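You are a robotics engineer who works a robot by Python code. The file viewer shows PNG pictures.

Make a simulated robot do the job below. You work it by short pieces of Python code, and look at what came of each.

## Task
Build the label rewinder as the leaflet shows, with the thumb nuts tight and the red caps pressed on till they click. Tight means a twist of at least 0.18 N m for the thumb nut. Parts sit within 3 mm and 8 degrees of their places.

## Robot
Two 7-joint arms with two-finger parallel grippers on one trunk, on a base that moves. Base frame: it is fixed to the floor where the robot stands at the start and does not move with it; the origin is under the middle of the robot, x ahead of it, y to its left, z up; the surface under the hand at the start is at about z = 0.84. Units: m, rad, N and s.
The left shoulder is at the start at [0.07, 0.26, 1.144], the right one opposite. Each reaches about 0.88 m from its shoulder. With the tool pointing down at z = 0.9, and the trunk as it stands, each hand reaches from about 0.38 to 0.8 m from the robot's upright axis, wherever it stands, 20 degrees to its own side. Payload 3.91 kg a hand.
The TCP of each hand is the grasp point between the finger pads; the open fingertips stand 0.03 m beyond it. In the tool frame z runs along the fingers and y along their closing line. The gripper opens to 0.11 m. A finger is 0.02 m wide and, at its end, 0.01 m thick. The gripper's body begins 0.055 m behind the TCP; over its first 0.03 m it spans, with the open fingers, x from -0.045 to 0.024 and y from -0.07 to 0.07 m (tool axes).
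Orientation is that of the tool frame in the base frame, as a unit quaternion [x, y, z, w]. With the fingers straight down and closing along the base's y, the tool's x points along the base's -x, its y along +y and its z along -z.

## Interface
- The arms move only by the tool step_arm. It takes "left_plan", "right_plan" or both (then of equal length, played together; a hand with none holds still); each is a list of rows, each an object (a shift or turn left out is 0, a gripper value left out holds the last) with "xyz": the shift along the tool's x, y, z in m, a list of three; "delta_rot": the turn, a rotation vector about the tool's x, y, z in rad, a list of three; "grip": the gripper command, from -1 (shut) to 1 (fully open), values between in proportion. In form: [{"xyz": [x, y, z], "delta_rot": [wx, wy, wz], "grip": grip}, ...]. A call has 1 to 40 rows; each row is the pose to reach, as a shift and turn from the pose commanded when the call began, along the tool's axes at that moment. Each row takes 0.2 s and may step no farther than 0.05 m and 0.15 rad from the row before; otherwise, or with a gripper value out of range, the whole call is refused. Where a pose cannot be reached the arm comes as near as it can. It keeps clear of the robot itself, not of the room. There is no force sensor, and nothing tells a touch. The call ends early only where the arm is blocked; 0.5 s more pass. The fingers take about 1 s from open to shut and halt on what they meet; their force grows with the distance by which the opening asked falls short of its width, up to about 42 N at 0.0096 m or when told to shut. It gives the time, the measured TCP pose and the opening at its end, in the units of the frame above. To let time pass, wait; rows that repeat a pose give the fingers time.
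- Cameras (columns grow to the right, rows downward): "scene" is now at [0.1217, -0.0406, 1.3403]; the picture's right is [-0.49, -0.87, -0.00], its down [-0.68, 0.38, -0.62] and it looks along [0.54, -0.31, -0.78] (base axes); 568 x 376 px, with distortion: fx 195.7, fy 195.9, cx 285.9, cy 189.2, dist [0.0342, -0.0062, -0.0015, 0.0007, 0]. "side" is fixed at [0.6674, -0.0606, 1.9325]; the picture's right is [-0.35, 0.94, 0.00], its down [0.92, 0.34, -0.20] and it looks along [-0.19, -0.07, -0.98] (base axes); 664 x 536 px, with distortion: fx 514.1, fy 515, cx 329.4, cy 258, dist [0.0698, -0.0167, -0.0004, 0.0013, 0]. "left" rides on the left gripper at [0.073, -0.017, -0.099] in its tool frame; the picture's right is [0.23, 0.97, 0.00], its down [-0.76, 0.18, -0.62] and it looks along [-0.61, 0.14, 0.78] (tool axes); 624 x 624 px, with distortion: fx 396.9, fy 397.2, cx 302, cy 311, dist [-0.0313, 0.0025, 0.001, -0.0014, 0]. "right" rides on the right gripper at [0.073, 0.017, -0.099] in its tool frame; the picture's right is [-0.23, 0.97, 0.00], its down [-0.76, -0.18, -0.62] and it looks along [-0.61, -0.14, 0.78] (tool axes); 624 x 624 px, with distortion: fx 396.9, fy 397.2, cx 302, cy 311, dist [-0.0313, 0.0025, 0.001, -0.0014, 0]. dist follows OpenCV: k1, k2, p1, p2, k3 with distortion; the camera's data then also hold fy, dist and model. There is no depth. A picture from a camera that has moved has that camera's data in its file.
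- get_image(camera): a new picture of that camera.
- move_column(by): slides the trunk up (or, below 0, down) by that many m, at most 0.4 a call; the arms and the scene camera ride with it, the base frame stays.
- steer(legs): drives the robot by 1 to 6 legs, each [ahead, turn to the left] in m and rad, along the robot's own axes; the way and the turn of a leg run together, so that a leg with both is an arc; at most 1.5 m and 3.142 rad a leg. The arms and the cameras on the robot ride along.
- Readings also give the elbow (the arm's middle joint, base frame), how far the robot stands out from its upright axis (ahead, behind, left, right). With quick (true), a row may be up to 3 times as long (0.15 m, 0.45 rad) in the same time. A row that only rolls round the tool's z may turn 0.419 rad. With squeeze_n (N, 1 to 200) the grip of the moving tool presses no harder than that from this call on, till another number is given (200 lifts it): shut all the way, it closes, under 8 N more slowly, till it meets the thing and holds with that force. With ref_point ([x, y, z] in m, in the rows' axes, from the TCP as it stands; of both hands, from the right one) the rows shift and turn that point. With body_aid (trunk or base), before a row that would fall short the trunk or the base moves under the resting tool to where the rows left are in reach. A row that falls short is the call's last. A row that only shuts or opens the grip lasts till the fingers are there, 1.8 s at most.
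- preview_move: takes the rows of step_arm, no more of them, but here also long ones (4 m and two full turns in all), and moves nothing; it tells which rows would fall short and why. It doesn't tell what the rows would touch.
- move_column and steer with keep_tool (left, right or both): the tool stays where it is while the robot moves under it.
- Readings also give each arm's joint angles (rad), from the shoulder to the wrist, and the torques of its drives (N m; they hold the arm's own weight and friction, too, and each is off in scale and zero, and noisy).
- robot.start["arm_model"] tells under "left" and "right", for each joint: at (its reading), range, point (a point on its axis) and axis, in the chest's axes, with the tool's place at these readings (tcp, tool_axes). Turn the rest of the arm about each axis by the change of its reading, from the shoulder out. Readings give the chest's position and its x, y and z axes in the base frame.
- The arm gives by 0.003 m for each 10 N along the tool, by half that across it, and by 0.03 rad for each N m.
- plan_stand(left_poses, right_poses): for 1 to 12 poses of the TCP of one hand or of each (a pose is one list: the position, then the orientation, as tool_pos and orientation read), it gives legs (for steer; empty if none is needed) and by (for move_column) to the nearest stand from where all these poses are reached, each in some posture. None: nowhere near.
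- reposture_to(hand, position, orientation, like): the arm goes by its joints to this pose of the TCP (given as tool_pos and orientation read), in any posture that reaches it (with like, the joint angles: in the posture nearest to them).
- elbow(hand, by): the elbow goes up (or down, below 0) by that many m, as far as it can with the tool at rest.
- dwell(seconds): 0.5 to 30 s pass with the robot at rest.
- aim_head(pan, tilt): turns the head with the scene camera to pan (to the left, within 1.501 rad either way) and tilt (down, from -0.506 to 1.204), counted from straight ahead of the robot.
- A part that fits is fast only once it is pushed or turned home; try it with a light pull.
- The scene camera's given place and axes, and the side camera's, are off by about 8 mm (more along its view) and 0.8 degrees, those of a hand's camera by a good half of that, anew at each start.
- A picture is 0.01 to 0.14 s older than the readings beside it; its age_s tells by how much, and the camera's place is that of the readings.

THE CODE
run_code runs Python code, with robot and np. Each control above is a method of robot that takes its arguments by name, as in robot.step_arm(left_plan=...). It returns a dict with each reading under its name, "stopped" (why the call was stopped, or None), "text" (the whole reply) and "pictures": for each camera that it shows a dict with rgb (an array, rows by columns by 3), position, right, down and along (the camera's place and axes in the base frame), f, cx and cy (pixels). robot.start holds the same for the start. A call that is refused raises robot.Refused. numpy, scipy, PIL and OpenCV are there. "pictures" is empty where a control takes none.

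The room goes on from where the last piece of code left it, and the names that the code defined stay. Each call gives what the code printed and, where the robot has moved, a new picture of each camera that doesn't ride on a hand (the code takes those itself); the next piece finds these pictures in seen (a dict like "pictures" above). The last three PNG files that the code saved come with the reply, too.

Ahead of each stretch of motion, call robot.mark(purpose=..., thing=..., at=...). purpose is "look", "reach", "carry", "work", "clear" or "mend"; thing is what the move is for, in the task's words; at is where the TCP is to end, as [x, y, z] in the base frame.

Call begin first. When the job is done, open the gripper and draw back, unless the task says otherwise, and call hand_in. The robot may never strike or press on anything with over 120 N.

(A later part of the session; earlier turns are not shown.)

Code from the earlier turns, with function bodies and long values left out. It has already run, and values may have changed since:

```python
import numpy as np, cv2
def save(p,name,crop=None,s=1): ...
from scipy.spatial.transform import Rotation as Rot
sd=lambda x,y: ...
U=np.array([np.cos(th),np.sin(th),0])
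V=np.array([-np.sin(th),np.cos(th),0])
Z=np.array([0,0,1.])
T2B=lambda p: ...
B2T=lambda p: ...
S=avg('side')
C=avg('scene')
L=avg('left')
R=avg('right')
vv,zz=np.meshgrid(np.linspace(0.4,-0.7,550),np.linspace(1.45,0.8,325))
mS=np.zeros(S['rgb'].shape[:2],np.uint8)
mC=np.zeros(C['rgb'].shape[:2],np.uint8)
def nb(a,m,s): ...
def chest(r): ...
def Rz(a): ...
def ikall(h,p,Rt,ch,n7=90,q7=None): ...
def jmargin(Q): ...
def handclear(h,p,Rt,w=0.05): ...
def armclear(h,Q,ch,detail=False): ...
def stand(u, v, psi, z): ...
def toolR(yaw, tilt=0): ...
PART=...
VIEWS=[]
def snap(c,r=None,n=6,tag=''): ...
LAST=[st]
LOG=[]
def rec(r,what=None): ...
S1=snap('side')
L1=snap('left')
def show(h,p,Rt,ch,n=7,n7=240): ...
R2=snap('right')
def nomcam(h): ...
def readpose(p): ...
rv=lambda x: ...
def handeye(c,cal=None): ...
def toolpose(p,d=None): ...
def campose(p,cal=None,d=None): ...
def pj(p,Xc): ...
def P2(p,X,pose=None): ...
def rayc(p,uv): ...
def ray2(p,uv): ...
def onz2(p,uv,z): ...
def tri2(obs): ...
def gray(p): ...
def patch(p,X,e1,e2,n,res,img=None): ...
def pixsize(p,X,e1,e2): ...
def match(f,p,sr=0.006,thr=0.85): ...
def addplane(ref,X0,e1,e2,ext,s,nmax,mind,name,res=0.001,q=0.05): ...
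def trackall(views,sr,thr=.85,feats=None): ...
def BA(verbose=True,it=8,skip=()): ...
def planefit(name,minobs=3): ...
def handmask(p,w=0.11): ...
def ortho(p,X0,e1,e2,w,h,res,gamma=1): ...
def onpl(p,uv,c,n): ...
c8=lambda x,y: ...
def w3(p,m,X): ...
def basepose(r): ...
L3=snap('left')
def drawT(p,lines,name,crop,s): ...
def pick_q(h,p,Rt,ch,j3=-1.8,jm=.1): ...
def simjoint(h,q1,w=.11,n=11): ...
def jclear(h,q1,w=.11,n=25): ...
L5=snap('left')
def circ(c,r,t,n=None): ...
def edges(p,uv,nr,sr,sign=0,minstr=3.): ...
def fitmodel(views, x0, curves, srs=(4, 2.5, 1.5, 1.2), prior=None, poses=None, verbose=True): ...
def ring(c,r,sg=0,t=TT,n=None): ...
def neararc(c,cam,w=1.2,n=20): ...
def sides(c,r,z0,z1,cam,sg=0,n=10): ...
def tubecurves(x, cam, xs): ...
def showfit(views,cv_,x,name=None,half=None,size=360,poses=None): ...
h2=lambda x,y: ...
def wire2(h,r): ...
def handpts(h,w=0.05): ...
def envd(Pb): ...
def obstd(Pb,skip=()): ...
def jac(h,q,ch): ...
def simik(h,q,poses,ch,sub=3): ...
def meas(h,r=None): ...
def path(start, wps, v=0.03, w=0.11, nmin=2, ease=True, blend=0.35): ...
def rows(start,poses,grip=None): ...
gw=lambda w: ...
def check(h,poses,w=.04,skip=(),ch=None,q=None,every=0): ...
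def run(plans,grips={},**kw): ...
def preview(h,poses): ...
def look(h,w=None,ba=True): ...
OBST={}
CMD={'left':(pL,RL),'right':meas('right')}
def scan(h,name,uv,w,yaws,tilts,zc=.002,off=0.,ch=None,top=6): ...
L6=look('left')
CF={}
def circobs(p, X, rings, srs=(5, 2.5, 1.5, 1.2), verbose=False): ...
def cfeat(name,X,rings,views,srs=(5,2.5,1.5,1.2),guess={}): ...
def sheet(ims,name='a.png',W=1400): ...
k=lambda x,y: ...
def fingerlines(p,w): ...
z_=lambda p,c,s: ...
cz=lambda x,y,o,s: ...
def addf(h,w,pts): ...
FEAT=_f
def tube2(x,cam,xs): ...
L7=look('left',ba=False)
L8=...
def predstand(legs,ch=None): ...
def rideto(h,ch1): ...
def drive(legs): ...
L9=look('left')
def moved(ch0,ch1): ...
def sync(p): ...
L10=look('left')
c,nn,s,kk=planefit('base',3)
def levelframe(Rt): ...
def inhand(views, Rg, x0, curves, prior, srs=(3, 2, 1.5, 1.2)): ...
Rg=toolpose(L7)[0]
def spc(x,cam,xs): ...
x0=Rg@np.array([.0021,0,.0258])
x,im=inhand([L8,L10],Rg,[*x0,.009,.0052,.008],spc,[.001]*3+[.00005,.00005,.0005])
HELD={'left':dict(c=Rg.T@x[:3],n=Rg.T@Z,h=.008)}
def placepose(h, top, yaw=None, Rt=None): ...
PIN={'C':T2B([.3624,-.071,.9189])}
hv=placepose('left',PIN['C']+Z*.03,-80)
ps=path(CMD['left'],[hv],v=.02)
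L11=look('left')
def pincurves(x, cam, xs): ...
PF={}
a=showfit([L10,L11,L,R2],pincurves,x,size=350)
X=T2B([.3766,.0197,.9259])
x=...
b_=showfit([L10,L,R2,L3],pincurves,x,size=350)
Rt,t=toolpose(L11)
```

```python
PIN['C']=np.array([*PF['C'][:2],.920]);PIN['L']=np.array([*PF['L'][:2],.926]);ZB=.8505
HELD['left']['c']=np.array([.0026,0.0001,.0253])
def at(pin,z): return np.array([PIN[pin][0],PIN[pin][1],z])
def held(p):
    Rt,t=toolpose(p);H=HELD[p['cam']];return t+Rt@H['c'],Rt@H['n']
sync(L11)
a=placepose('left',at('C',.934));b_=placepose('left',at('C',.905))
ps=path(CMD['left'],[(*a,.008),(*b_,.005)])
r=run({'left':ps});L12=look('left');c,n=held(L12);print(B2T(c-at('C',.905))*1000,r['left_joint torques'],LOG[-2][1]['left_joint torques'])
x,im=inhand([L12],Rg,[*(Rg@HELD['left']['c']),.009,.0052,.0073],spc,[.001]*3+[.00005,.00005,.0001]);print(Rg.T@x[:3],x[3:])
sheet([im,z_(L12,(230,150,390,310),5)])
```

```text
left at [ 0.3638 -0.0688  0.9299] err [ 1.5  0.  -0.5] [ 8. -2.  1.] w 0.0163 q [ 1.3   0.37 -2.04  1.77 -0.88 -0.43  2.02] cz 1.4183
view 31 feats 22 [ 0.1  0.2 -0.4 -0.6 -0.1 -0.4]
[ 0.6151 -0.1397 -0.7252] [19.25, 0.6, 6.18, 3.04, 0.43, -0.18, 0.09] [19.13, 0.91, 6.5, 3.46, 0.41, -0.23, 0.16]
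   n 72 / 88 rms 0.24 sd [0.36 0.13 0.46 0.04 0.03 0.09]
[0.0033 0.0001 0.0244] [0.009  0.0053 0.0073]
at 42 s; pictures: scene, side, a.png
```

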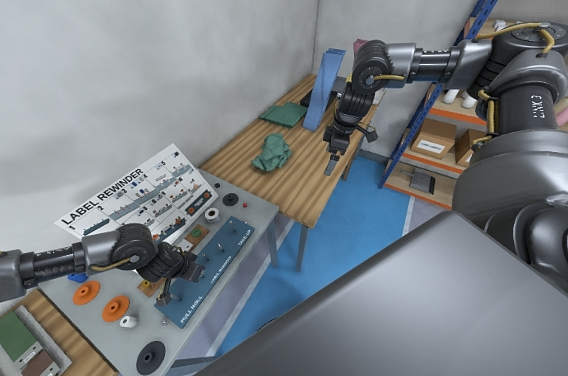

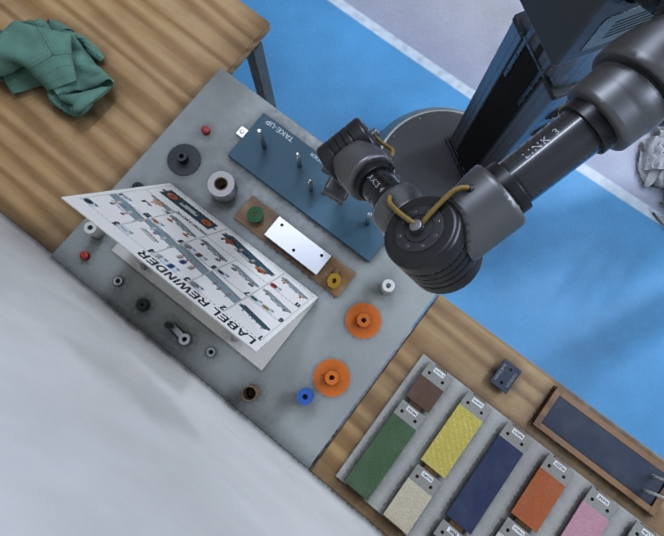

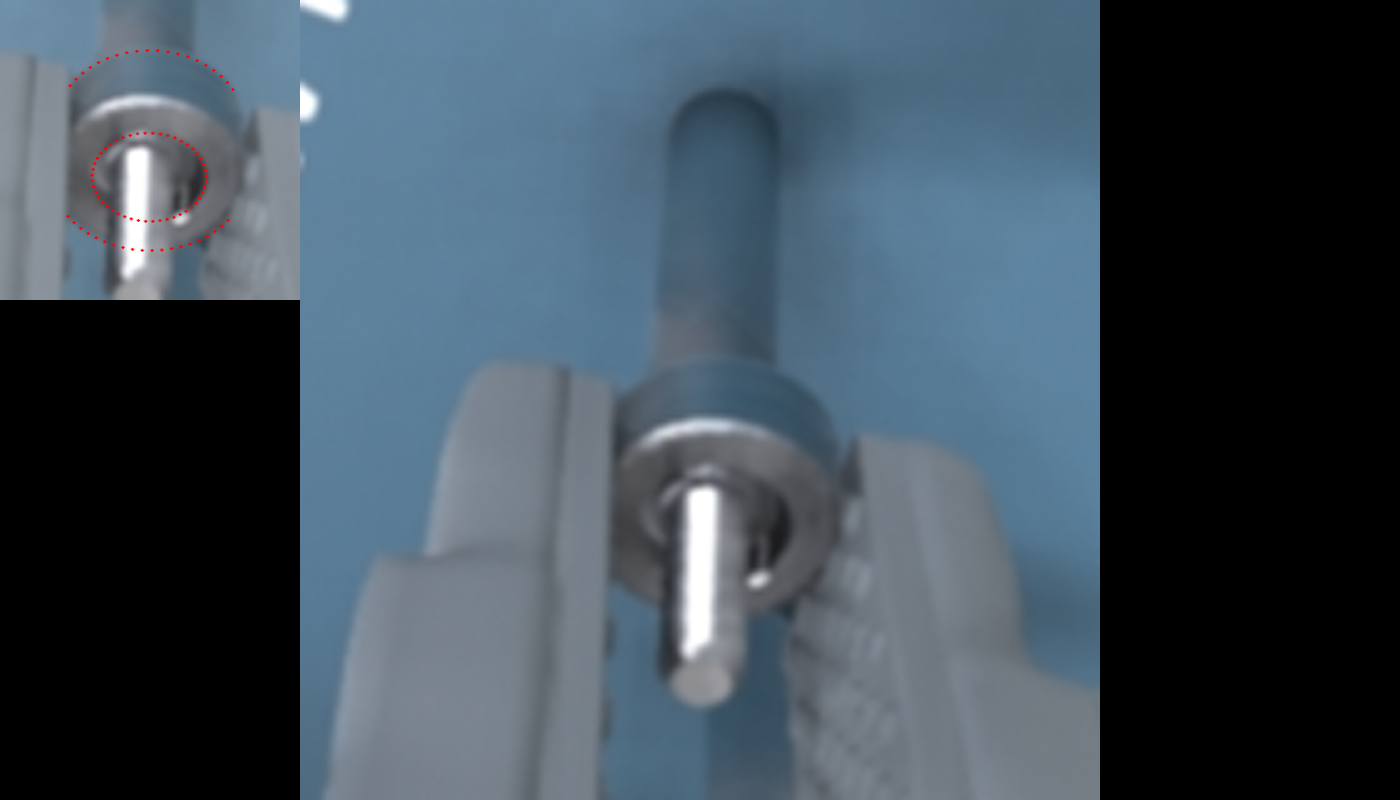

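```python
e=(CMD['left'][0]+np.array([0,0,.8592-c[2]])-(c-at('C',c[2]))*.5,CMD['left'][1])
ps=path(CMD['left'],[(*e,.012)]);check('left',ps,.018,skip=['pinC'])
r=run({'left':ps});L13=look('left');c,n=held(L13);print(B2T(c-at('C',.8585))*1000,r['left_joint torques'])
sheet([z_(L13,(200,150,420,370),4)],W=880)
```

```text
left 6 rows; ikerr 0.0 jm 0.49(j3) hand [438. 183. 169.] arm [357. 257. 259. 269.  62. 150.] {'pinB': 38, 'pinL': 45} low 0.8540 q [ 1.22  0.34 -2.07  1.65 -0.79 -0.44  1.92]
left at [ 0.3629 -0.0689  0.8845] err [ 0.8 -0.1 -0.8] [ 8. -2.  1.] w 0.0163 q [ 1.21  0.35 -2.06  1.64 -0.79 -0.44  1.91] cz 1.4183
view 32 feats 19 [ 0.  -0.1  0.3 -0.1  0.1 -0.4]
[ 0.6709 -0.1372  0.7838] [19.32, 0.52, 5.93, 3.72, 0.5, -0.09, 0.05]
at 43 s; pictures: scene, side, a.png
```

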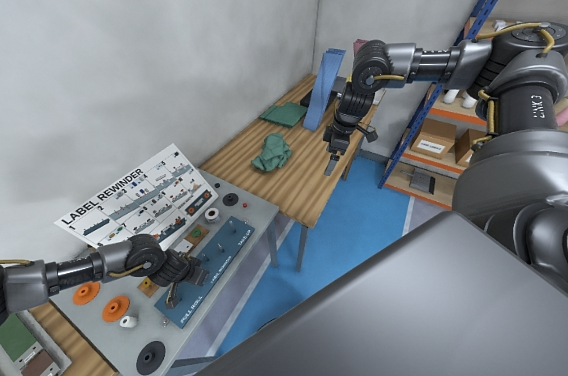

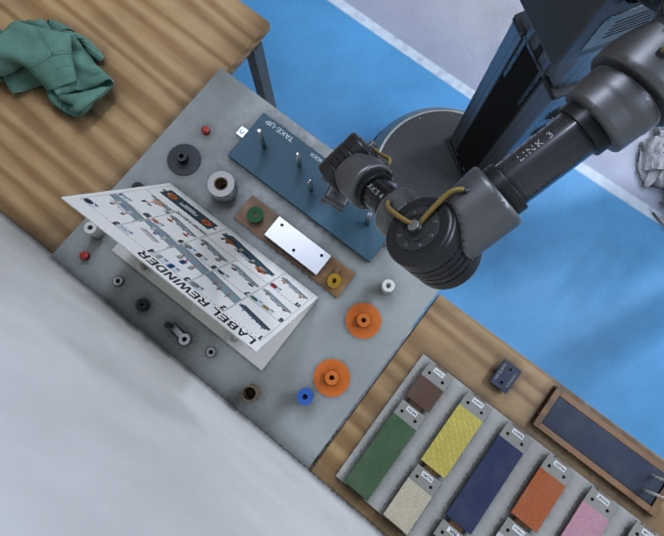

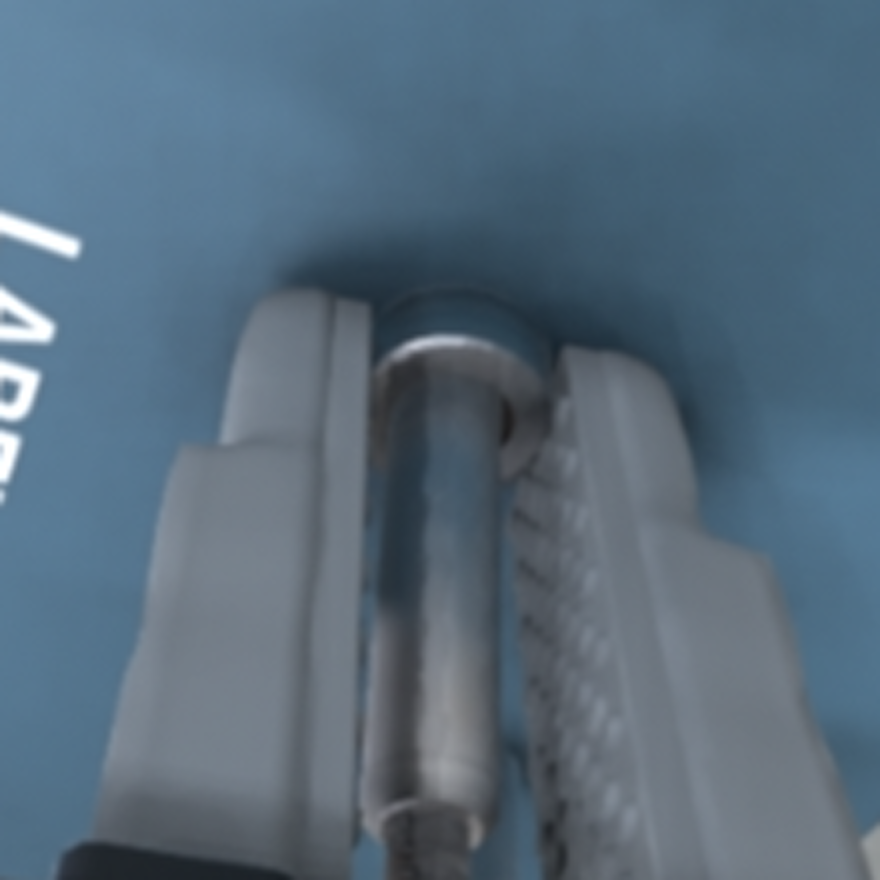

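```python
for n,uv,z in [('sp1',(233,662),.8465),('sp2',(512,876),.8465)]:
    cfeat(n,onz2(S1,sd(*uv),z),[(.009,-1),(.005,1)],[S1]);PART[n]=tuple(B2T(onz2(S1,CF[n]['obs'][S1['id']],z))[:2]);CF[n]['X']=T2B([*PART[n],z]);OBST[n]=(*PART[n],.009,.8465)
chN=stand(.195,-.1225,0,1.417)
print('sp2');show('left',T2B([.79,PART['sp2'][1],.87]),toolR(-90,0),chN,9)
print('sp1');show('right',T2B([.792,PART['sp1'][1],.87]),toolR(90,0),chN,9)
b,psi=basepose(LAST[0]);print(b,psi)
def scurve(b,psi,tgt,al):
    # turn in place to -al, straight l, arc to 0 ending on centre line, then straight
    Rr=.12;l=((b[1]-tgt[1])-Rr*(1-np.cos(al)))/np.sin(al);u=b[0]+l*np.cos(al)+Rr*np.sin(al)
    return [[0,-al-psi],[l,0],[Rr*al,al],[tgt[0]-u,0]]
legs=scurve(b,psi,(.195,-.1225),np.radians(50));print(np.round(legs,3))
c_=chest(LAST[0])
for lg in legs:
    for k_ in range(3):
        c_=predstand([[lg[0]/3,lg[1]/3]],c_);bb=B2T(c_[1])[:2];print(bb.round(3),round(np.hypot(bb[0]-.305,bb[1]-.18),3),B2T(rideto('right',c_)[0]).round(2),end=' | ')
    print()
```

```text
sp1 4 [ 0.8032 -0.326   0.8465] [0.0092 0.0047] | 
sp2 4 [ 0.7959 -0.0723  0.8465] [0.009  0.0043] | 
sp2
   [ 0.95 -0.19 -0.68  0.22 -0.82 -0.94 -0.29] [0.58 0.05 1.22] [ 20   0  41 116  55  89]
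   [ 0.83 -0.16 -0.48  0.46 -0.7  -1.18 -0.46] [0.56 0.06 1.19] [ 16   0  32 115  55  77]
   [ 0.75 -0.18 -0.38  0.58 -0.52 -1.3  -0.67] [0.54 0.06 1.17] [ 14  -1  18 120  55  66]
   [ 0.7  -0.19 -0.34  0.64 -0.36 -1.35 -0.84] [0.53 0.05 1.15] [ 14  -2   9 124  55  59]
   [ 0.67 -0.22 -0.31  0.68 -0.15 -1.38 -1.04] [0.52 0.05 1.15] [ 16  -2  -1 129  55  52]
   [ 0.66 -0.24 -0.29  0.69  0.03 -1.39 -1.22] [0.51 0.04 1.15] [ 19  -2   4 132  55  49]
   [ 0.66 -0.27 -0.27  0.67  0.21 -1.38 -1.39] [0.51 0.03 1.15] [ 24  -1  -1 134  55  47]
   [ 0.68 -0.31 -0.23  0.62  0.41 -1.34 -1.59] [0.51 0.01 1.16] [ 29  -1   3 137  55  48]
   [ 1.11 -0.35  2.25  0.23  0.82  0.6   2.85] [0.58 0.03 1.24] [ 20   6  44 122  55  90]
sp1
   [ 1.33  0.08 -2.51  0.87 -0.63  0.33  1.09] [ 0.63 -0.39  1.3 ] [ 15   4  53 132  55 133]
   [ 1.12  0.15 -1.73  0.63 -1.08 -0.08  0.49] [ 0.6  -0.41  1.25] [  7  30  53 117  55 125]
   [ 0.87  0.15 -0.7   0.56 -1.14 -0.9  -0.11] [ 0.57 -0.42  1.19] [ 16   0  59 109  55 110]
   [ 0.64  0.05 -0.14  0.81 -0.78 -1.4  -0.72] [ 0.52 -0.4   1.13] [ 12  -1  51 122  54  76]
   [ 0.54 -0.06 -0.1   0.96  0.06 -1.51 -1.52] [ 0.49 -0.36  1.11] [ 26  -2  -1 135  45  48]
   [ 0.57 -0.01 -0.08  0.92 -0.44 -1.48 -1.07] [ 0.5  -0.38  1.12] [ 14  -1  30 130  47  60]
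   [ 0.7  -0.24  0.15  0.69  1.   -1.24 -2.5 ] [ 0.53 -0.3   1.16] [ 13  -2   7 124  55  59]
   [ 1.11 -0.34  1.7   0.64  1.06 -0.04  2.82] [ 0.59 -0.28  1.25] [ 14  29  46 115  55  97]
   [ 1.33 -0.27  2.51  0.88  0.59  0.35  2.22] [ 0.62 -0.3   1.3 ] [ 13   3  48 120  55 112]
[-0.0832  0.0519] -0.5444265196993646
[[ 0.    -0.328]
 [ 0.172  0.   ]
 [ 0.105  0.873]
 [ 0.076  0.   ]]
[-0.083  0.052] 0.409 [ 0.05 -0.57  1.18] | [-0.083  0.052] 0.409 [-0.02 -0.58  1.18] | [-0.083  0.052] 0.409 [-0.09 -0.58  1.18] | 
[-0.046  0.008] 0.391 [-0.05 -0.62  1.18] | [-0.01  -0.036] 0.382 [-0.02 -0.67  1.18] | [ 0.027 -0.08 ] 0.38 [ 0.02 -0.71  1.18] | 
[ 0.053 -0.103] 0.379 [ 0.23 -0.71  1.18] | [ 0.085 -0.117] 0.37 [ 0.43 -0.65  1.18] | [ 0.119 -0.123] 0.355 [ 0.6  -0.53  1.18] | 
[ 0.144 -0.123] 0.343 [ 0.62 -0.53  1.18] | [ 0.17  -0.123] 0.331 [ 0.65 -0.53  1.18] | [ 0.195 -0.123] 0.322 [ 0.68 -0.53  1.18] |
at 43 s; pictures: none, as the robot has not moved
```

```python
def quality(h,p,Rt,ch):
    Q=ikall(h,p,Rt,ch,240)
    if len(Q):Q=Q[(jmargin(Q)>.1)&(Q[:,2]<0)&(Q[:,3]>.45)]
    if not len(Q):return '   -   '
    c=armclear(h,Q,ch);g=Q[c>.010]
    return '%3d/%.2f'%(c.max()*1000,np.ptp(g[:,2]) if len(g) else 0)
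for nm,h,pT,yaw,sg in [('sp2','left',[.79,-.0723,.87],-90,-1),('crank','left',[.795,-.1315,.875],-90,-1),('sp1','right',[.792,-.326,.87],90,1),('nut1','right',[.795,-.248,.875],90,1)]:
    print(nm,' cols z=1.25,1.30,1.35,1.417')
    for ur,psi in [(.195,0),(.195,10),(.195,20),(.17,20),(.17,35),(.14,35),(.14,50)]:
        print('  ',ur,sg*psi,[quality(h,T2B(pT),toolR(yaw,0),stand(ur,-.1225,sg*psi,z)) for z in (1.25,1.3,1.35,1.417)])
```

```text
sp2  cols z=1.25,1.30,1.35,1.417
   0.195 0 [' 14/0.18', ' 14/0.15', ' 14/0.17', '  0/0.00']
   0.195 -10 [' 17/0.43', ' 17/0.45', ' 16/0.36', ' 14/0.24']
   0.195 -20 [' 19/0.57', ' 19/0.47', ' 19/0.34', ' 18/0.28']
   0.17 -20 [' 18/0.55', ' 18/0.53', ' 17/0.41', ' 16/0.42']
   0.17 -35 [' 15/0.32', ' 11/0.08', ' 11/0.06', ' 13/0.15']
   0.14 -35 [' 19/0.46', ' 18/0.37', ' 18/0.30', ' 18/0.33']
   0.14 -50 [' 19/0.22', '  6/0.00', '  7/0.00', ' 10/0.00']
crank  cols z=1.25,1.30,1.35,1.417
   0.195 0 [' 10/0.10', '  0/0.00', '  0/0.00', '   -   ']
   0.195 -10 [' 16/0.58', ' 15/0.49', ' 14/0.44', ' 11/0.16']
   0.195 -20 [' 21/0.50', ' 21/0.43', ' 21/0.38', ' 19/0.32']
   0.17 -20 [' 19/0.57', ' 18/0.49', ' 17/0.44', ' 15/0.43']
   0.17 -35 [' 15/0.25', ' 12/0.13', ' 12/0.05', ' 13/0.13']
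   0.14 -35 [' 21/0.45', ' 19/0.37', ' 18/0.31', ' 21/0.33']
   0.14 -50 ['  7/0.00', '  5/0.00', '  6/0.00', '  8/0.00']
sp1  cols z=1.25,1.30,1.35,1.417
   0.195 0 [' 13/0.21', ' 13/0.23', ' 12/0.24', ' 14/1.14']
   0.195 10 [' 15/0.39', ' 15/0.28', ' 15/0.24', ' 14/0.27']
   0.195 20 [' 14/0.09', ' 11/0.00', ' 10/0.00', ' 10/0.00']
   0.17 20 [' 16/0.24', ' 15/0.13', ' 14/0.11', ' 15/0.18']
   0.17 35 [' 18/0.17', '  3/0.00', '  3/0.00', '  6/0.00']
   0.14 35 ['  9/0.00', '  7/0.00', '  8/0.00', ' 12/0.11']
   0.14 50 [' 19/0.19', ' 16/0.13', '  2/0.00', '  7/0.00']
nut1  cols z=1.25,1.30,1.35,1.417
   0.195 0 [' 12/0.32', ' 12/0.31', ' 11/0.21', '  9/0.00']
   0.195 10 [' 17/0.40', ' 17/0.34', ' 16/0.26', ' 14/0.25']
   0.195 20 [' 16/0.31', ' 13/0.13', ' 12/0.05', ' 13/0.04']
   0.17 20 [' 17/0.28', ' 17/0.23', ' 16/0.20', ' 15/0.20']
   0.17 35 ['  8/0.00', '  5/0.00', '  4/0.00', '  5/0.00']
   0.14 35 [' 11/0.00', ' 11/0.00', '  9/0.00', ' 12/0.05']
   0.14 50 [' 14/0.42', '  9/0.00', '  0/0.00', '  3/0.00']
at 43 s; pictures: none, as the robot has not moved
```

```python
def backsim(h,wps,ch,w=.045,j3s=np.arange(-2.3,-1.0,.1),show=True):
    # wps: from grasp up to pre-hover
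    ps=[wps[0]]+path(wps[0],wps[1:],v=.012,ease=False,blend=0)
    Qa=ikall(h,*wps[0],ch,720);Qa=Qa[(jmargin(Qa)>.08)&(Qa[:,1]<1.57)];o=[]
    for j3 in j3s:
        i=np.argmin(np.abs(Qa[:,2]-j3))
        if abs(Qa[i,2]-j3)>.06:continue
        Qs=simik(h,Qa[i],ps,ch);A=armclear(h,Qs[:,:7],ch,True).min(0);o.append((A[:3].min(),Qs))
        if show:print('  ',Qa[i].round(2),'->',Qs[-1,:7].round(2),(A*1000).round(),'jm %.2f err %.1f'%(jmargin(Qs[:,:7]).min(),Qs[:,7].max()*1000))
    return o
chN=stand(.2,-.1225,0,1.357)
WL=[(T2B([.79,-.0723,.87]),toolR(-90)),(T2B([.788,-.0723,.95]),toolR(-90)),(T2B([.788,-.0723,1.16]),toolR(-90)),(T2B([.72,-.0723,1.18]),toolR(-90))]
WR=[(T2B([.792,-.326,.87]),toolR(90)),(T2B([.788,-.326,.95]),toolR(90)),(T2B([.788,-.326,1.16]),toolR(90)),(T2B([.72,-.326,1.18]),toolR(90))]
oL=backsim('left',WL,chN);print();oR=backsim('right',WR,chN)
```

```text
[ 1.37 -0.16 -2.3   0.8  -0.91  0.3   1.14] -> [ 1.97  0.09 -1.9   1.61 -1.26  0.38  1.51] [ 18.   4.  45. 114.  55. 116.] jm 0.20 err 0.0
   [ 1.34 -0.15 -2.2   0.76 -0.98  0.24  1.06] -> [ 1.9   0.11 -1.79  1.59 -1.38  0.33  1.48] [ 16.   6.  45. 108.  55. 115.] jm 0.08 err 0.0
   [ 1.31 -0.14 -2.1   0.71 -1.05  0.17  0.97] -> [ 1.87  0.11 -1.73  1.58 -1.44  0.3   1.46] [ 15.  10.  45. 102.  55. 114.] jm 0.02 err 0.1
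   [ 1.28 -0.14 -2.    0.67 -1.1   0.11  0.9 ] -> [ 1.87  0.11 -1.73  1.58 -1.44  0.3   1.46] [ 14.  14.  46.  98.  55. 112.] jm 0.02 err 0.1
   [ 1.25 -0.13 -1.9   0.63 -1.15  0.03  0.82] -> [ 1.87  0.11 -1.73  1.58 -1.45  0.29  1.46] [  9.  16.  48.  94.  55. 111.] jm 0.02 err 0.1
   [ 1.23 -0.13 -1.8   0.59 -1.19 -0.04  0.76] -> [ 1.87  0.11 -1.73  1.58 -1.44  0.3   1.46] [  4.  15.  50.  91.  55. 110.] jm 0.02 err 0.0
   [ 1.2  -0.13 -1.7   0.56 -1.22 -0.13  0.69] -> [ 1.87  0.11 -1.73  1.58 -1.44  0.3   1.46] [ -0.  15.  51.  88.  55. 108.] jm 0.02 err 0.0
   [ 1.18 -0.13 -1.6   0.53 -1.24 -0.21  0.63] -> [ 1.87  0.11 -1.73  1.58 -1.45  0.29  1.46] [ -4.  15.  52.  86.  55. 107.] jm 0.02 err 0.0
   [ 1.16 -0.13 -1.5   0.5  -1.26 -0.29  0.57] -> [ 1.87  0.11 -1.73  1.58 -1.45  0.29  1.46] [ -7.  15.  54.  85.  55. 106.] jm 0.02 err 0.0
   [ 1.14 -0.13 -1.4   0.48 -1.27 -0.39  0.51] -> [ 1.87  0.11 -1.73  1.58 -1.44  0.3   1.46] [ -8.  15.  55.  83.  55. 105.] jm 0.02 err 0.0
   [ 1.12 -0.12 -1.3   0.47 -1.28 -0.47  0.46] -> [ 1.87  0.11 -1.73  1.58 -1.44  0.3   1.46] [-10.  16.  56.  81.  55. 105.] jm 0.02 err 0.0
   [ 1.1  -0.12 -1.2   0.46 -1.28 -0.56  0.41] -> [ 1.87  0.11 -1.73  1.58 -1.45  0.29  1.46] [ -8.  12.  56.  80.  55. 104.] jm 0.02 err 0.1
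   [ 1.08 -0.12 -1.1   0.46 -1.29 -0.66  0.36] -> [ 1.87  0.11 -1.73  1.58 -1.44  0.29  1.46] [ -8.   6.  57.  79.  55. 103.] jm 0.02 err 0.0

   [ 1.43  0.19 -2.3   1.09 -0.82  0.2   1.03] -> [ 2.07  0.43 -2.07  1.83 -1.19  0.36  1.35] [ 14.  10.  62. 134.  55. 148.] jm 0.26 err 0.0
   [ 1.4   0.21 -2.2   1.07 -0.9   0.15  0.96] -> [ 2.    0.46 -1.95  1.82 -1.3   0.32  1.33] [ 13.  13.  62. 128.  55. 148.] jm 0.17 err 0.0
   [ 1.36  0.23 -2.1   1.05 -0.97  0.09  0.9 ] -> [ 1.93  0.48 -1.83  1.8  -1.41  0.28  1.31] [ 13.  16.  60. 123.  55. 148.] jm 0.06 err 0.0
   [ 1.33  0.25 -2.    1.02 -1.03  0.04  0.84] -> [ 1.9   0.48 -1.79  1.8  -1.45  0.27  1.3 ] [  9.  16.  58. 118.  55. 148.] jm 0.02 err 0.0
   [ 1.29  0.26 -1.9   1.   -1.09 -0.02  0.78] -> [ 1.9   0.48 -1.79  1.8  -1.44  0.27  1.3 ] [  6.  16.  57. 112.  55. 147.] jm 0.02 err 0.0
   [ 1.26  0.27 -1.79  0.97 -1.15 -0.08  0.72] -> [ 1.91  0.48 -1.79  1.8  -1.44  0.27  1.3 ] [  3.  16.  56. 108.  55. 146.] jm 0.02 err 0.0
   [ 1.22  0.27 -1.7   0.95 -1.19 -0.15  0.67] -> [ 1.9   0.48 -1.79  1.8  -1.44  0.27  1.3 ] [  1.  16.  55. 104.  55. 145.] jm 0.02 err 0.0
   [ 1.19  0.27 -1.6   0.93 -1.24 -0.21  0.62] -> [ 1.9   0.48 -1.79  1.8  -1.44  0.27  1.3 ] [ -1.  16.  54. 100.  55. 143.] jm 0.02 err 0.0
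   [ 1.15  0.27 -1.5   0.9  -1.28 -0.29  0.57] -> [ 1.9   0.48 -1.79  1.8  -1.45  0.27  1.3 ] [ -4.  16.  54.  97.  55. 141.] jm 0.02 err 0.0
   [ 1.12  0.27 -1.41  0.88 -1.31 -0.35  0.53] -> [ 1.9   0.48 -1.79  1.8  -1.44  0.27  1.3 ] [ -6.  16.  54.  94.  55. 139.] jm 0.02 err 0.0
   [ 1.08  0.27 -1.3   0.86 -1.35 -0.43  0.48] -> [ 1.9   0.48 -1.79  1.8  -1.45  0.27  1.3 ] [ -6.  16.  53.  91.  55. 137.] jm 0.02 err 0.0
   [ 1.05  0.26 -1.2   0.84 -1.37 -0.51  0.44] -> [ 1.9   0.48 -1.79  1.8  -1.44  0.27  1.3 ] [ -6.  13.  53.  89.  55. 134.] jm 0.02 err 0.0
at 43 s; pictures: none, as the robot has not moved
```

```python
def toframe(pose,chA_,chB_):
    M=chB_[0]@chA_[0].T;return (M@(pose[0]-chA_[1])+chB_[1],M@pose[1])
WL=[(T2B([.79,-.0723,.87]),toolR(-90)),(T2B([.788,-.0723,.925]),toolR(-90)),(T2B([.785,.12,.96]),toolR(-90)),(T2B([.71,.135,1.0]),toolR(-90))]
WR=[(T2B([.792,-.326,.87]),toolR(90)),(T2B([.788,-.326,.925]),toolR(90)),(T2B([.785,-.47,.96]),toolR(90)),(T2B([.71,-.485,1.0]),toolR(90))]
oL=backsim('left',WL,chN,j3s=np.arange(-2.2,-1.85,.1));print();oR=backsim('right',WR,chN,j3s=np.arange(-2.3,-1.95,.1))
ch=chest(LAST[0]);sync(L13)
upL=(CMD['left'][0]+Z*.1,CMD['left'][1])
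psL=path(CMD['left'],[(*upL,.025),toframe(WL[-1],chN,ch)],v=.035);QL=check('left',psL,.045,skip=['pinC'])
psR=path(CMD['right'],[toframe(WR[-1],chN,ch)],v=.02);QR=check('right',psR,.045)
```

```text
[ 1.34 -0.15 -2.2   0.76 -0.98  0.24  1.06] -> [ 1.67  0.55 -2.1   1.77 -1.09 -0.    1.19] [ 16.   6.  45. 108.  55. 115.] jm 0.25 err 0.0
   [ 1.31 -0.14 -2.1   0.71 -1.05  0.17  0.97] -> [ 1.6   0.58 -1.97  1.75 -1.19 -0.04  1.16] [ 15.  10.  45. 102.  55. 114.] jm 0.26 err 0.0
   [ 1.28 -0.14 -2.    0.67 -1.1   0.11  0.9 ] -> [ 1.53  0.6  -1.84  1.74 -1.28 -0.08  1.13] [ 13.  14.  46.  98.  55. 112.] jm 0.18 err 0.0
   [ 1.25 -0.13 -1.9   0.63 -1.15  0.03  0.82] -> [ 1.46  0.62 -1.71  1.73 -1.38 -0.12  1.1 ] [  8.  15.  48.  94.  55. 111.] jm 0.09 err 0.0

   [ 1.43  0.19 -2.3   1.09 -0.82  0.2   1.03] -> [ 1.8   0.71 -2.36  1.74 -0.92  0.08  0.98] [ 14.  10.  62. 134.  55. 148.] jm 0.21 err 0.0
   [ 1.4   0.21 -2.2   1.07 -0.9   0.15  0.96] -> [ 1.74  0.75 -2.23  1.73 -1.02  0.04  0.95] [ 13.  13.  62. 128.  55. 148.] jm 0.33 err 0.0
   [ 1.36  0.23 -2.1   1.05 -0.97  0.09  0.9 ] -> [ 1.67  0.78 -2.09  1.71 -1.12  0.01  0.91] [ 13.  16.  60. 123.  55. 148.] jm 0.35 err 0.0
   [ 1.33  0.25 -2.    1.02 -1.03  0.04  0.84] -> [ 1.6   0.8  -1.97  1.7  -1.2  -0.03  0.89] [  9.  15.  58. 118.  55. 148.] jm 0.27 err 0.0
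left 13 rows; ikerr 0.0 jm 0.38(j5) hand [311. 137. 144.] arm [310. 237. 246. 270.  71. 152.] {'pinB': 38, 'pinL': 50} low 0.8627 q [ 1.67  0.55 -2.1   1.77 -1.09 -0.    1.19]
right 9 rows; ikerr 0.1 jm 0.20(j5) hand [632. 441. 473.] arm [640. 523. 548. 773. 246. 198.] {'red1': 311, 'pinR': 328} low 1.0312 q [ 1.67  0.78 -2.1   1.71 -1.11  0.01  0.92]
at 43 s; pictures: none, as the robot has not moved
```

```python
robot.mark(purpose='clear',thing='spacer on the left guide pin',at=upL[0].tolist())
r=run({'left':[CMD['left']]},{'left':gw(.038)})
psL=path(CMD['left'],[(*upL,.02)])
r=run({'left':psL,'right':psR},{'right':gw(.044)})
L14=look('left')
ch=chest(LAST[0]);tL=toframe(WL[-1],chN,ch);qL=pick_q('left',*tL,ch,-1.88);print(qL,jclear('left',qL));simjoint('left',qL,n=6)
save(L14,'a.png',(150,0,450,320),2)
```

```text
left at [ 0.3627 -0.0688  0.8843] err [-0.5  0.1 -0.3] [ 2. -2.  1.] w 0.0385 q [ 1.21  0.35 -2.06  1.64 -0.79 -0.44  1.91] cz 1.4183
left at [ 0.3616 -0.0687  0.9852] err [-1.6  0.2  0.6] [ 2. -2.  1.] w 0.0385 q [ 1.42  0.39 -2.    1.92 -0.99 -0.39  2.15] cz 1.4118
right at [ 0.1658 -0.5214  1.0613] err [0.5 0.9 0.1] [-2.  6.  2.] w 0.0437 q [ 1.69  0.78 -2.1   1.72 -1.12  0.02  0.92] cz 1.4118
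view 33 feats 28 [-0.4 -0.8 -0.4  1.3 -0.1  0. ]
[ 1.5559  0.5977 -1.8893  1.7458 -1.2506 -0.0681  1.1391] (array([300., 110., 113.]), array([307., 234., 242., 293., 162., 164.]))
[ 0.363 -0.069  0.985] [ 0.02 -0.18 -0.98] [418. 178. 179.] [[350. 290. 301. 293. 162. 164.]]
[ 0.392 -0.057  0.995] [ 0.03 -0.14 -0.99] [390. 158. 158.] [[339. 284. 286. 302. 175. 168.]]
[ 0.419 -0.042  1.008] [ 0.04 -0.1  -0.99] [362. 141. 141.] [[330. 269. 272. 299. 189. 172.]]
[ 0.444 -0.027  1.022] [ 0.03 -0.06 -1.  ] [338. 127. 127.] [[321. 256. 261. 296. 205. 176.]]
[ 0.467 -0.01   1.038] [ 0.02 -0.03 -1.  ] [317. 116. 118.] [[314. 244. 252. 294. 222. 180.]]
[0.487 0.008 1.055] [-0.  0. -1.] [300. 110. 113.] [[307. 234. 242. 293. 240. 183.]]
at 46 s; pictures: scene, side, a.png
```

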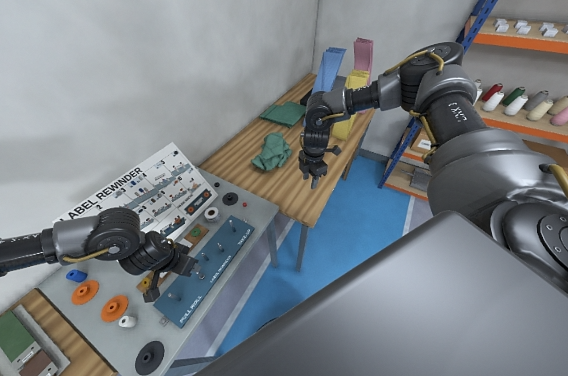

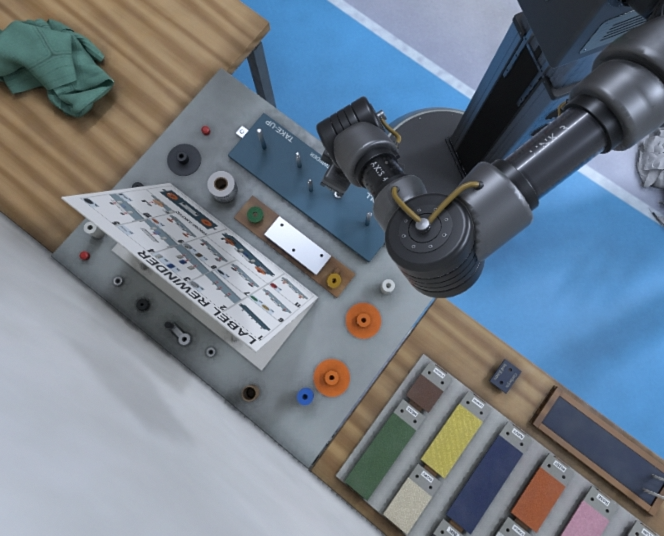

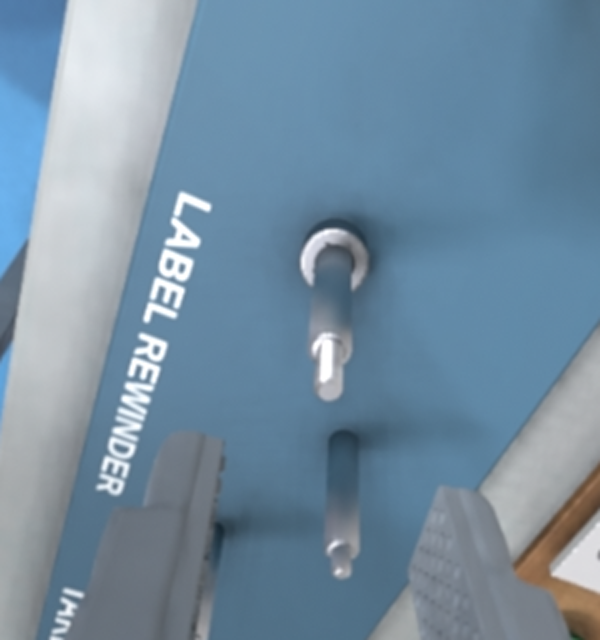

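```python
def repost(h,pose,q):
    r=rec(robot.reposture_to(hand=h,position=pose[0].tolist(),orientation=Rot.from_matrix(pose[1]).as_quat().tolist(),like=np.array(q).tolist()),'repost')
    CMD[h]=pose;print(r['stopped'],h,np.round(r[h+'_joint angles'],2),(meas(h)[0]-pose[0]).round(4),r['chest position']);return r
def column(by):
    z0=LAST[0]['chest position'][2];r=rec(robot.move_column(by=float(by)),'column');dz=r['chest position'][2]-z0
    for h in CMD:CMD[h]=(CMD[h][0]+Z*dz,CMD[h][1])
    print(r['stopped'],r['chest position']);return r
robot.mark(purpose='reach',thing='the two spacers behind the leaflet',at=T2B([.79,-.0723,.87]).tolist())
repost('left',tL,qL)
column(1.357-LAST[0]['chest position'][2])
b,psi=basepose(LAST[0]);al=np.radians(72);l=(b[1]+.1225)/np.sin(al);legs=[[0,-al-psi],[l,0],[0,al],[.2-b[0]-l*np.cos(al),0]]
c_=chest(LAST[0]);mn=[]
for lg in legs:
    for k_ in range(12):
        c_=predstand([[lg[0]/12,lg[1]/12]],c_);mn.append([handclear(h,*rideto(h,c_),.045).min() for h in CMD])
print(np.round(legs,3),np.min(mn,0))
if np.min(mn)>.03:
    r=drive(legs);L15=look('left');R5=look('right')
    sheet([L15['rgb'][:430],R5['rgb'][:430]],W=1248)
```

```text
None left [ 1.58  0.59 -1.94  1.74 -1.22 -0.05  1.14] [ 0.0002 -0.     -0.0008] [-0.0648, 0.074, 1.4155]
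None [-0.0648, 0.0742, 1.3537]
[[ 0.    -0.712]
 [ 0.183  0.   ]
 [ 0.     1.257]
 [ 0.228  0.   ]] [0.0524 0.055 ]
None [ 0.2037 -0.1185] 0.9 {'left': array([0.2, 0.6, 4.3]), 'right': array([-0.8,  0.3,  3.5])}
view 34 feats 0 [0. 0. 0. 0. 0. 0.]
view 35 feats 0 [0. 0. 0. 0. 0. 0.]
at 58 s; pictures: scene, side, a.png
```

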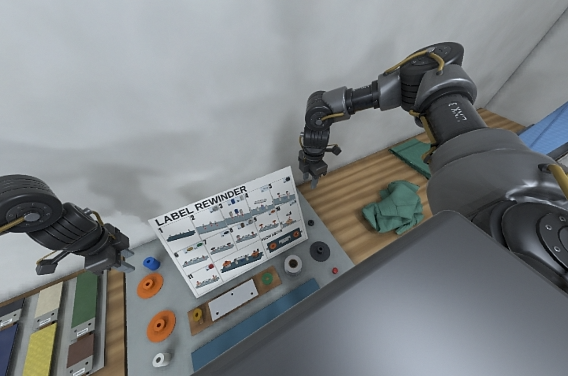

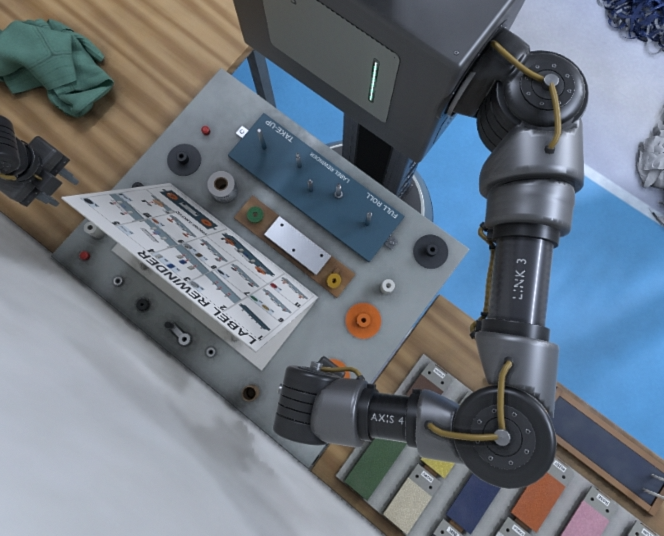

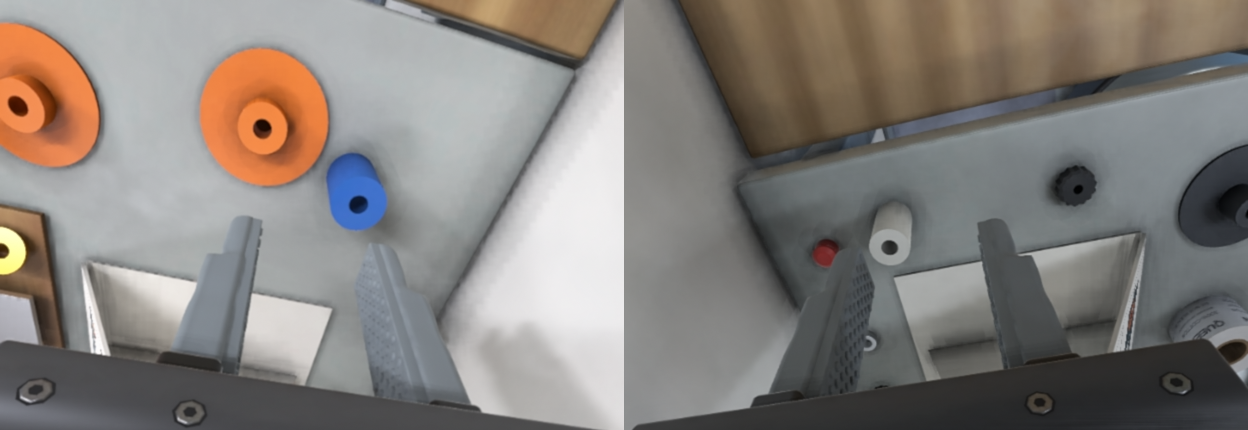

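```python
ims=[cfeat('or1',None,[(.005,1)],[L15]),cfeat('or2',None,[(.005,1)],[L15])]
X=tri2([(L15,(359,204)),(L6,k(428,168))])[0];ims.append(cfeat('blue',X,[(.005,1)],[L15,L6],srs=(3,2,1.2)))
X=tri2([(R5,(890-624,247)),(S,sd(150,502))])[0];ims.append(cfeat('w2',X,[(.005,1)],[R5,S1,R],srs=(2,1.5,1.2),guess={R['id']:(177,261.5)}))
X=tri2([(R5,(1079-624,189)),(R,(172,148))])[0];ims.append(cfeat('nut2',X,[(.0028,1)],[R5,R],srs=(2,1.5,1.2)))
BA(3)
for n in CF:print(n,B2T(CF[n]['X']),max([np.abs(P2(VIEWS[v],CF[n]['X'])-uv).max() for v,uv in CF[n]['obs'].items()]).round(2))
print('stand corners',B2T(tri2([(L15,(332,308)),(L5,h2(362,330)),(S,sd(667,929))])[0]),B2T(tri2([(R5,(894-624,276)),(S,sd(216,570))])[0]))
sheet(ims)
sync(L15);sync(R5)
eL=[(T2B([.785,.10,.96]),toolR(-90)),(T2B([.788,-.0723,.925]),toolR(-90)),(T2B([.79,-.0723,.87]),toolR(-90))]
eR=[(T2B([.785,-.45,.96]),toolR(90)),(T2B([.788,-.326,.925]),toolR(90)),(T2B([.792,-.326,.87]),toolR(90))]
check('left',path(CMD['left'],eL,v=.02),.038,skip=['sp2'],every=2);check('right',path(CMD['right'],eR,v=.02),.044,skip=['sp1'],every=2);
```

```text
or1 34 [0.6814 0.1589 0.8558] [0.0052] | 
or2 34 [0.5472 0.1397 0.8555] [0.0052] | 
blue 34 [0.7424 0.1388 0.8822] [0.0053] | blue 22 [0.7432 0.139  0.8822] [0.0054] | 
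w2 35 [ 0.7504 -0.432   0.8835] [0.0052] | w2 4 [ 0.7493 -0.432   0.8835] [0.0049] | w2 3 [ 0.7493 -0.4321  0.8835] [0.0049] | 
nut2 35 [ 0.6231 -0.4317  0.8511] [0.003] | nut2 3 [ 0.6224 -0.4322  0.8511] [0.0029] | 
left [ 8.   0.   5.7 -1.4 -2.8  0.7] +- [0.7 0.7 0.6 0.2 0.2 0.4]
right [ 8.5  1.  -4.8  3.1  2.2 -5.2] +- [0.8 0.9 0.7 0.4 0.3 0.5]
scene [ 6.3  0.5 -4.2 -0.5  2.8 -2.8] +- [0.7 0.7 0.5 0.6 0.6 0.5]
side [-3.9 -6.6 -2.5 -1.4  1.7 -7.4] +- [0.8 0.8 0.6 0.9 0.9 0.6]
33 left 28 med 0.08 bad 0 [-0.4 -0.8 -0.3  1.3 -0.1  0. ]
34 left 3 med 0.03 bad 0 [-0.  -0.1 -0.1  0.5 -0.  -0. ]
35 right 2 med 0.04 bad 0 [ 0.   0.1  0.  -0.5  0.1 -0.1]
sp3 [0.8083 0.1258 0.8476] 0.15
core [0.806  0.0476 0.879 ] 0.04
or2 [0.548  0.14   0.8559] 0.23
or1 [0.682  0.1592 0.8562] 0.24
blue_old [0.7966 0.1776 0.8828] 0.01
sp1 [ 0.8032 -0.326   0.8465] 0.12
sp2 [ 0.7959 -0.0723  0.8465] 0.15
blue [0.7427 0.1393 0.8831] 0.02
w2 [ 0.7497 -0.4319  0.8833] 0.13
nut2 [ 0.6225 -0.4319  0.8514] 0.03
stand corners [0.7593 0.0361 0.8438] [ 0.7619 -0.3839  0.84  ]
left 19 rows; ikerr 0.1 jm 0.23(j2) hand [11. 27.  9.] arm [ 15.  11.  45. 100.  55. 111.] {'core': 35, 'crank': 37} low 0.8400 q [ 1.3  -0.17 -2.06  0.68 -1.08  0.15  0.94]
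    [0.717 0.144 0.994] [ 1.57  0.57 -1.93  1.71 -1.22 -0.05  1.13] [ 84.  62. 143.] [ 80.  84. 150.]
    [0.743 0.127 0.981] [ 1.54  0.49 -1.93  1.57 -1.2  -0.02  1.07] [ 58.  47. 129.] [ 55.  66. 143.]
    [0.773 0.108 0.966] [ 1.52  0.4  -1.95  1.39 -1.17  0.02  0.99] [ 29.  50. 120.] [ 28.  62. 144.]
    [0.785 0.078 0.956] [ 1.49  0.3  -1.95  1.28 -1.16  0.04  0.98] [ 16.  35. 100.] [ 17.  51. 132.]
    [0.786 0.041 0.948] [ 1.47  0.22 -1.95  1.22 -1.16  0.04  1.02] [15. 28. 68.] [ 16.  32. 111.]
    [0.787 0.004 0.94 ] [ 1.45  0.13 -1.95  1.15 -1.16  0.05  1.04] [15. 28. 36.] [16. 21. 92.]
    [ 0.787 -0.033  0.933] [ 1.43  0.03 -1.96  1.05 -1.16  0.07  1.04] [14. 30. 23.] [17. 19. 72.]
    [ 0.788 -0.067  0.922] [ 1.4  -0.08 -1.98  0.92 -1.16  0.1   1.03] [13. 35. 21.] [18. 17. 65.]
    [ 0.789 -0.072  0.889] [ 1.34 -0.14 -2.03  0.77 -1.11  0.13  0.98] [12. 53. 14.] [16. 21. 53.]
    [ 0.79  -0.072  0.87 ] [ 1.3  -0.17 -2.06  0.68 -1.08  0.15  0.94] [11. 63.  9.] [15. 11. 45.]
right 16 rows; ikerr 0.1 jm 0.35(j5) hand [ 9. 28. 11.] arm [ 11.  16.  61. 123.  55. 153.] {'w2': 32, 'nut1': 55} low 0.8400 q [ 1.37  0.28 -2.1   1.11 -0.97  0.07  0.92]
    [ 0.725 -0.469  0.999] [ 1.67  0.76 -2.09  1.7  -1.12  0.02  0.92] [ 76.  40. 123.] [ 75.  72. 134.]
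    [ 0.752 -0.461  0.982] [ 1.63  0.69 -2.1   1.55 -1.08  0.05  0.88] [ 49.  37. 119.] [ 50.  64. 140.]
    [ 0.78  -0.448  0.963] [ 1.58  0.6  -2.1   1.4  -1.05  0.09  0.83] [ 22.  46. 117.] [ 25.  64. 144.]
    [ 0.786 -0.417  0.951] [ 1.55  0.53 -2.09  1.36 -1.05  0.09  0.87] [16. 34. 93.] [ 18.  46. 126.]
    [ 0.787 -0.381  0.941] [ 1.52  0.46 -2.08  1.34 -1.05  0.07  0.93] [15. 28. 61.] [ 17.  22. 105.]
    [ 0.788 -0.345  0.93 ] [ 1.49  0.38 -2.06  1.3  -1.05  0.06  0.97] [14. 31. 31.] [16. 18. 84.]
    [ 0.789 -0.326  0.907] [ 1.45  0.32 -2.07  1.23 -1.02  0.06  0.97] [12. 44. 19.] [14. 17. 69.]
    [ 0.792 -0.326  0.876] [ 1.39  0.29 -2.09  1.13 -0.98  0.07  0.93] [10. 61. 12.] [12. 21. 62.]
    [ 0.792 -0.326  0.87 ] [ 1.37  0.28 -2.1   1.11 -0.97  0.07  0.92] [ 9. 65. 11.] [11. 18. 61.]
at 58 s; pictures: a.png
```

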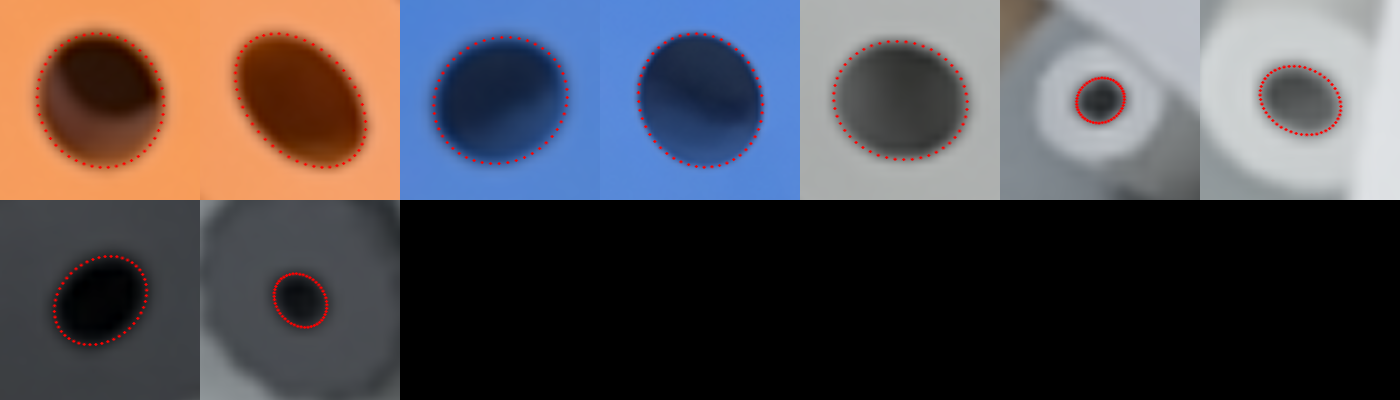

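```python
o=[]
for u in np.arange(0.846,.862,0.002):
    X=T2B(np.stack([np.full_like(vv,u),vv,zz],-1));a,ma=w3(S,mS,X);b,mb=w3(C,mC,X);m=ma&mb
    fa=nb(a,m,2)-nb(a,m,15);fb=nb(b,m,2)-nb(b,m,15);o.append((round(u,3),round(np.corrcoef(fa[m],fb[m])[0,1],3)))
print(o);c,nn,s,kk=planefit('leaf');print(B2T(c),B2T(nn),B2T(onpl(R,(164,382),c,nn)),B2T(onpl(S,sd(648,873),c,nn)))
uw=max(o,key=lambda x:x[1])[0]
if uw>=.852:
    psL=path(CMD['left'],[(T2B([.785,.10,.96]),toolR(-90)),(T2B([.787,-.0723,.92]),toolR(-90),.018)],v=.025)
    psR=path(CMD['right'],[(T2B([.785,-.45,.96]),toolR(90)),(T2B([.787,-.326,.92]),toolR(90),.014)],v=.02)
    check('left',psL,.038,skip=['sp2']);check('right',psR,.044,skip=['sp1'])
    r=run({'left':psL,'right':psR});L16=look('left');R6=look('right');S7=snap('side')
    sheet([L16['rgb'][:430],R6['rgb'][:430]],W=1248);save(S7,'b.png',(0,150,400,480),3)
```

```text
[(np.float64(0.846), np.float64(0.598)), (np.float64(0.848), np.float64(0.709)), (np.float64(0.85), np.float64(0.823)), (np.float64(0.852), np.float64(0.918)), (np.float64(0.854), np.float64(0.963)), (np.float64(0.856), np.float64(0.941)), (np.float64(0.858), np.float64(0.861)), (np.float64(0.86), np.float64(0.743)), (np.float64(0.862), np.float64(0.611))]
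[ 0.6381 -0.1879  0.9637] [-0.8656 -0.0033  0.5007] [ 0.72   -0.3835  1.104 ] [0.7182 0.0349 1.1037]
left 16 rows; ikerr 0.1 jm 0.25(j5) hand [14. 27. 19.] arm [ 16.  15.  64. 129. 105. 123.] {'core': 33, 'blue': 51} low 0.8900 q [ 1.4  -0.09 -1.98  0.9  -1.16  0.1   1.03]
right 16 rows; ikerr 0.0 jm 0.35(j5) hand [14. 27. 20.] arm [ 16.  15.  71. 142. 105. 161.] {'w2': 30, 'red2': 55} low 0.8900 q [ 1.47  0.34 -2.06  1.27 -1.04  0.06  0.99]
left at [ 0.7879 -0.0727  0.919 ] err [ 0.9 -0.4 -1. ] [ 1. -2. -2.] w 0.0385 q [ 1.39 -0.09 -1.96  0.89 -1.16  0.09  1.02] cz 1.3543
right at [ 0.7877 -0.3262  0.9191] err [ 0.7 -0.2 -0.9] [-2. -4.  4.] w 0.0437 q [ 1.46  0.34 -2.05  1.27 -1.04  0.06  0.98] cz 1.3543
view 36 feats 0 [0. 0. 0. 0. 0. 0.]
view 37 feats 0 [0. 0. 0. 0. 0. 0.]
at 61 s; pictures: scene, side, a.png, b.png
```

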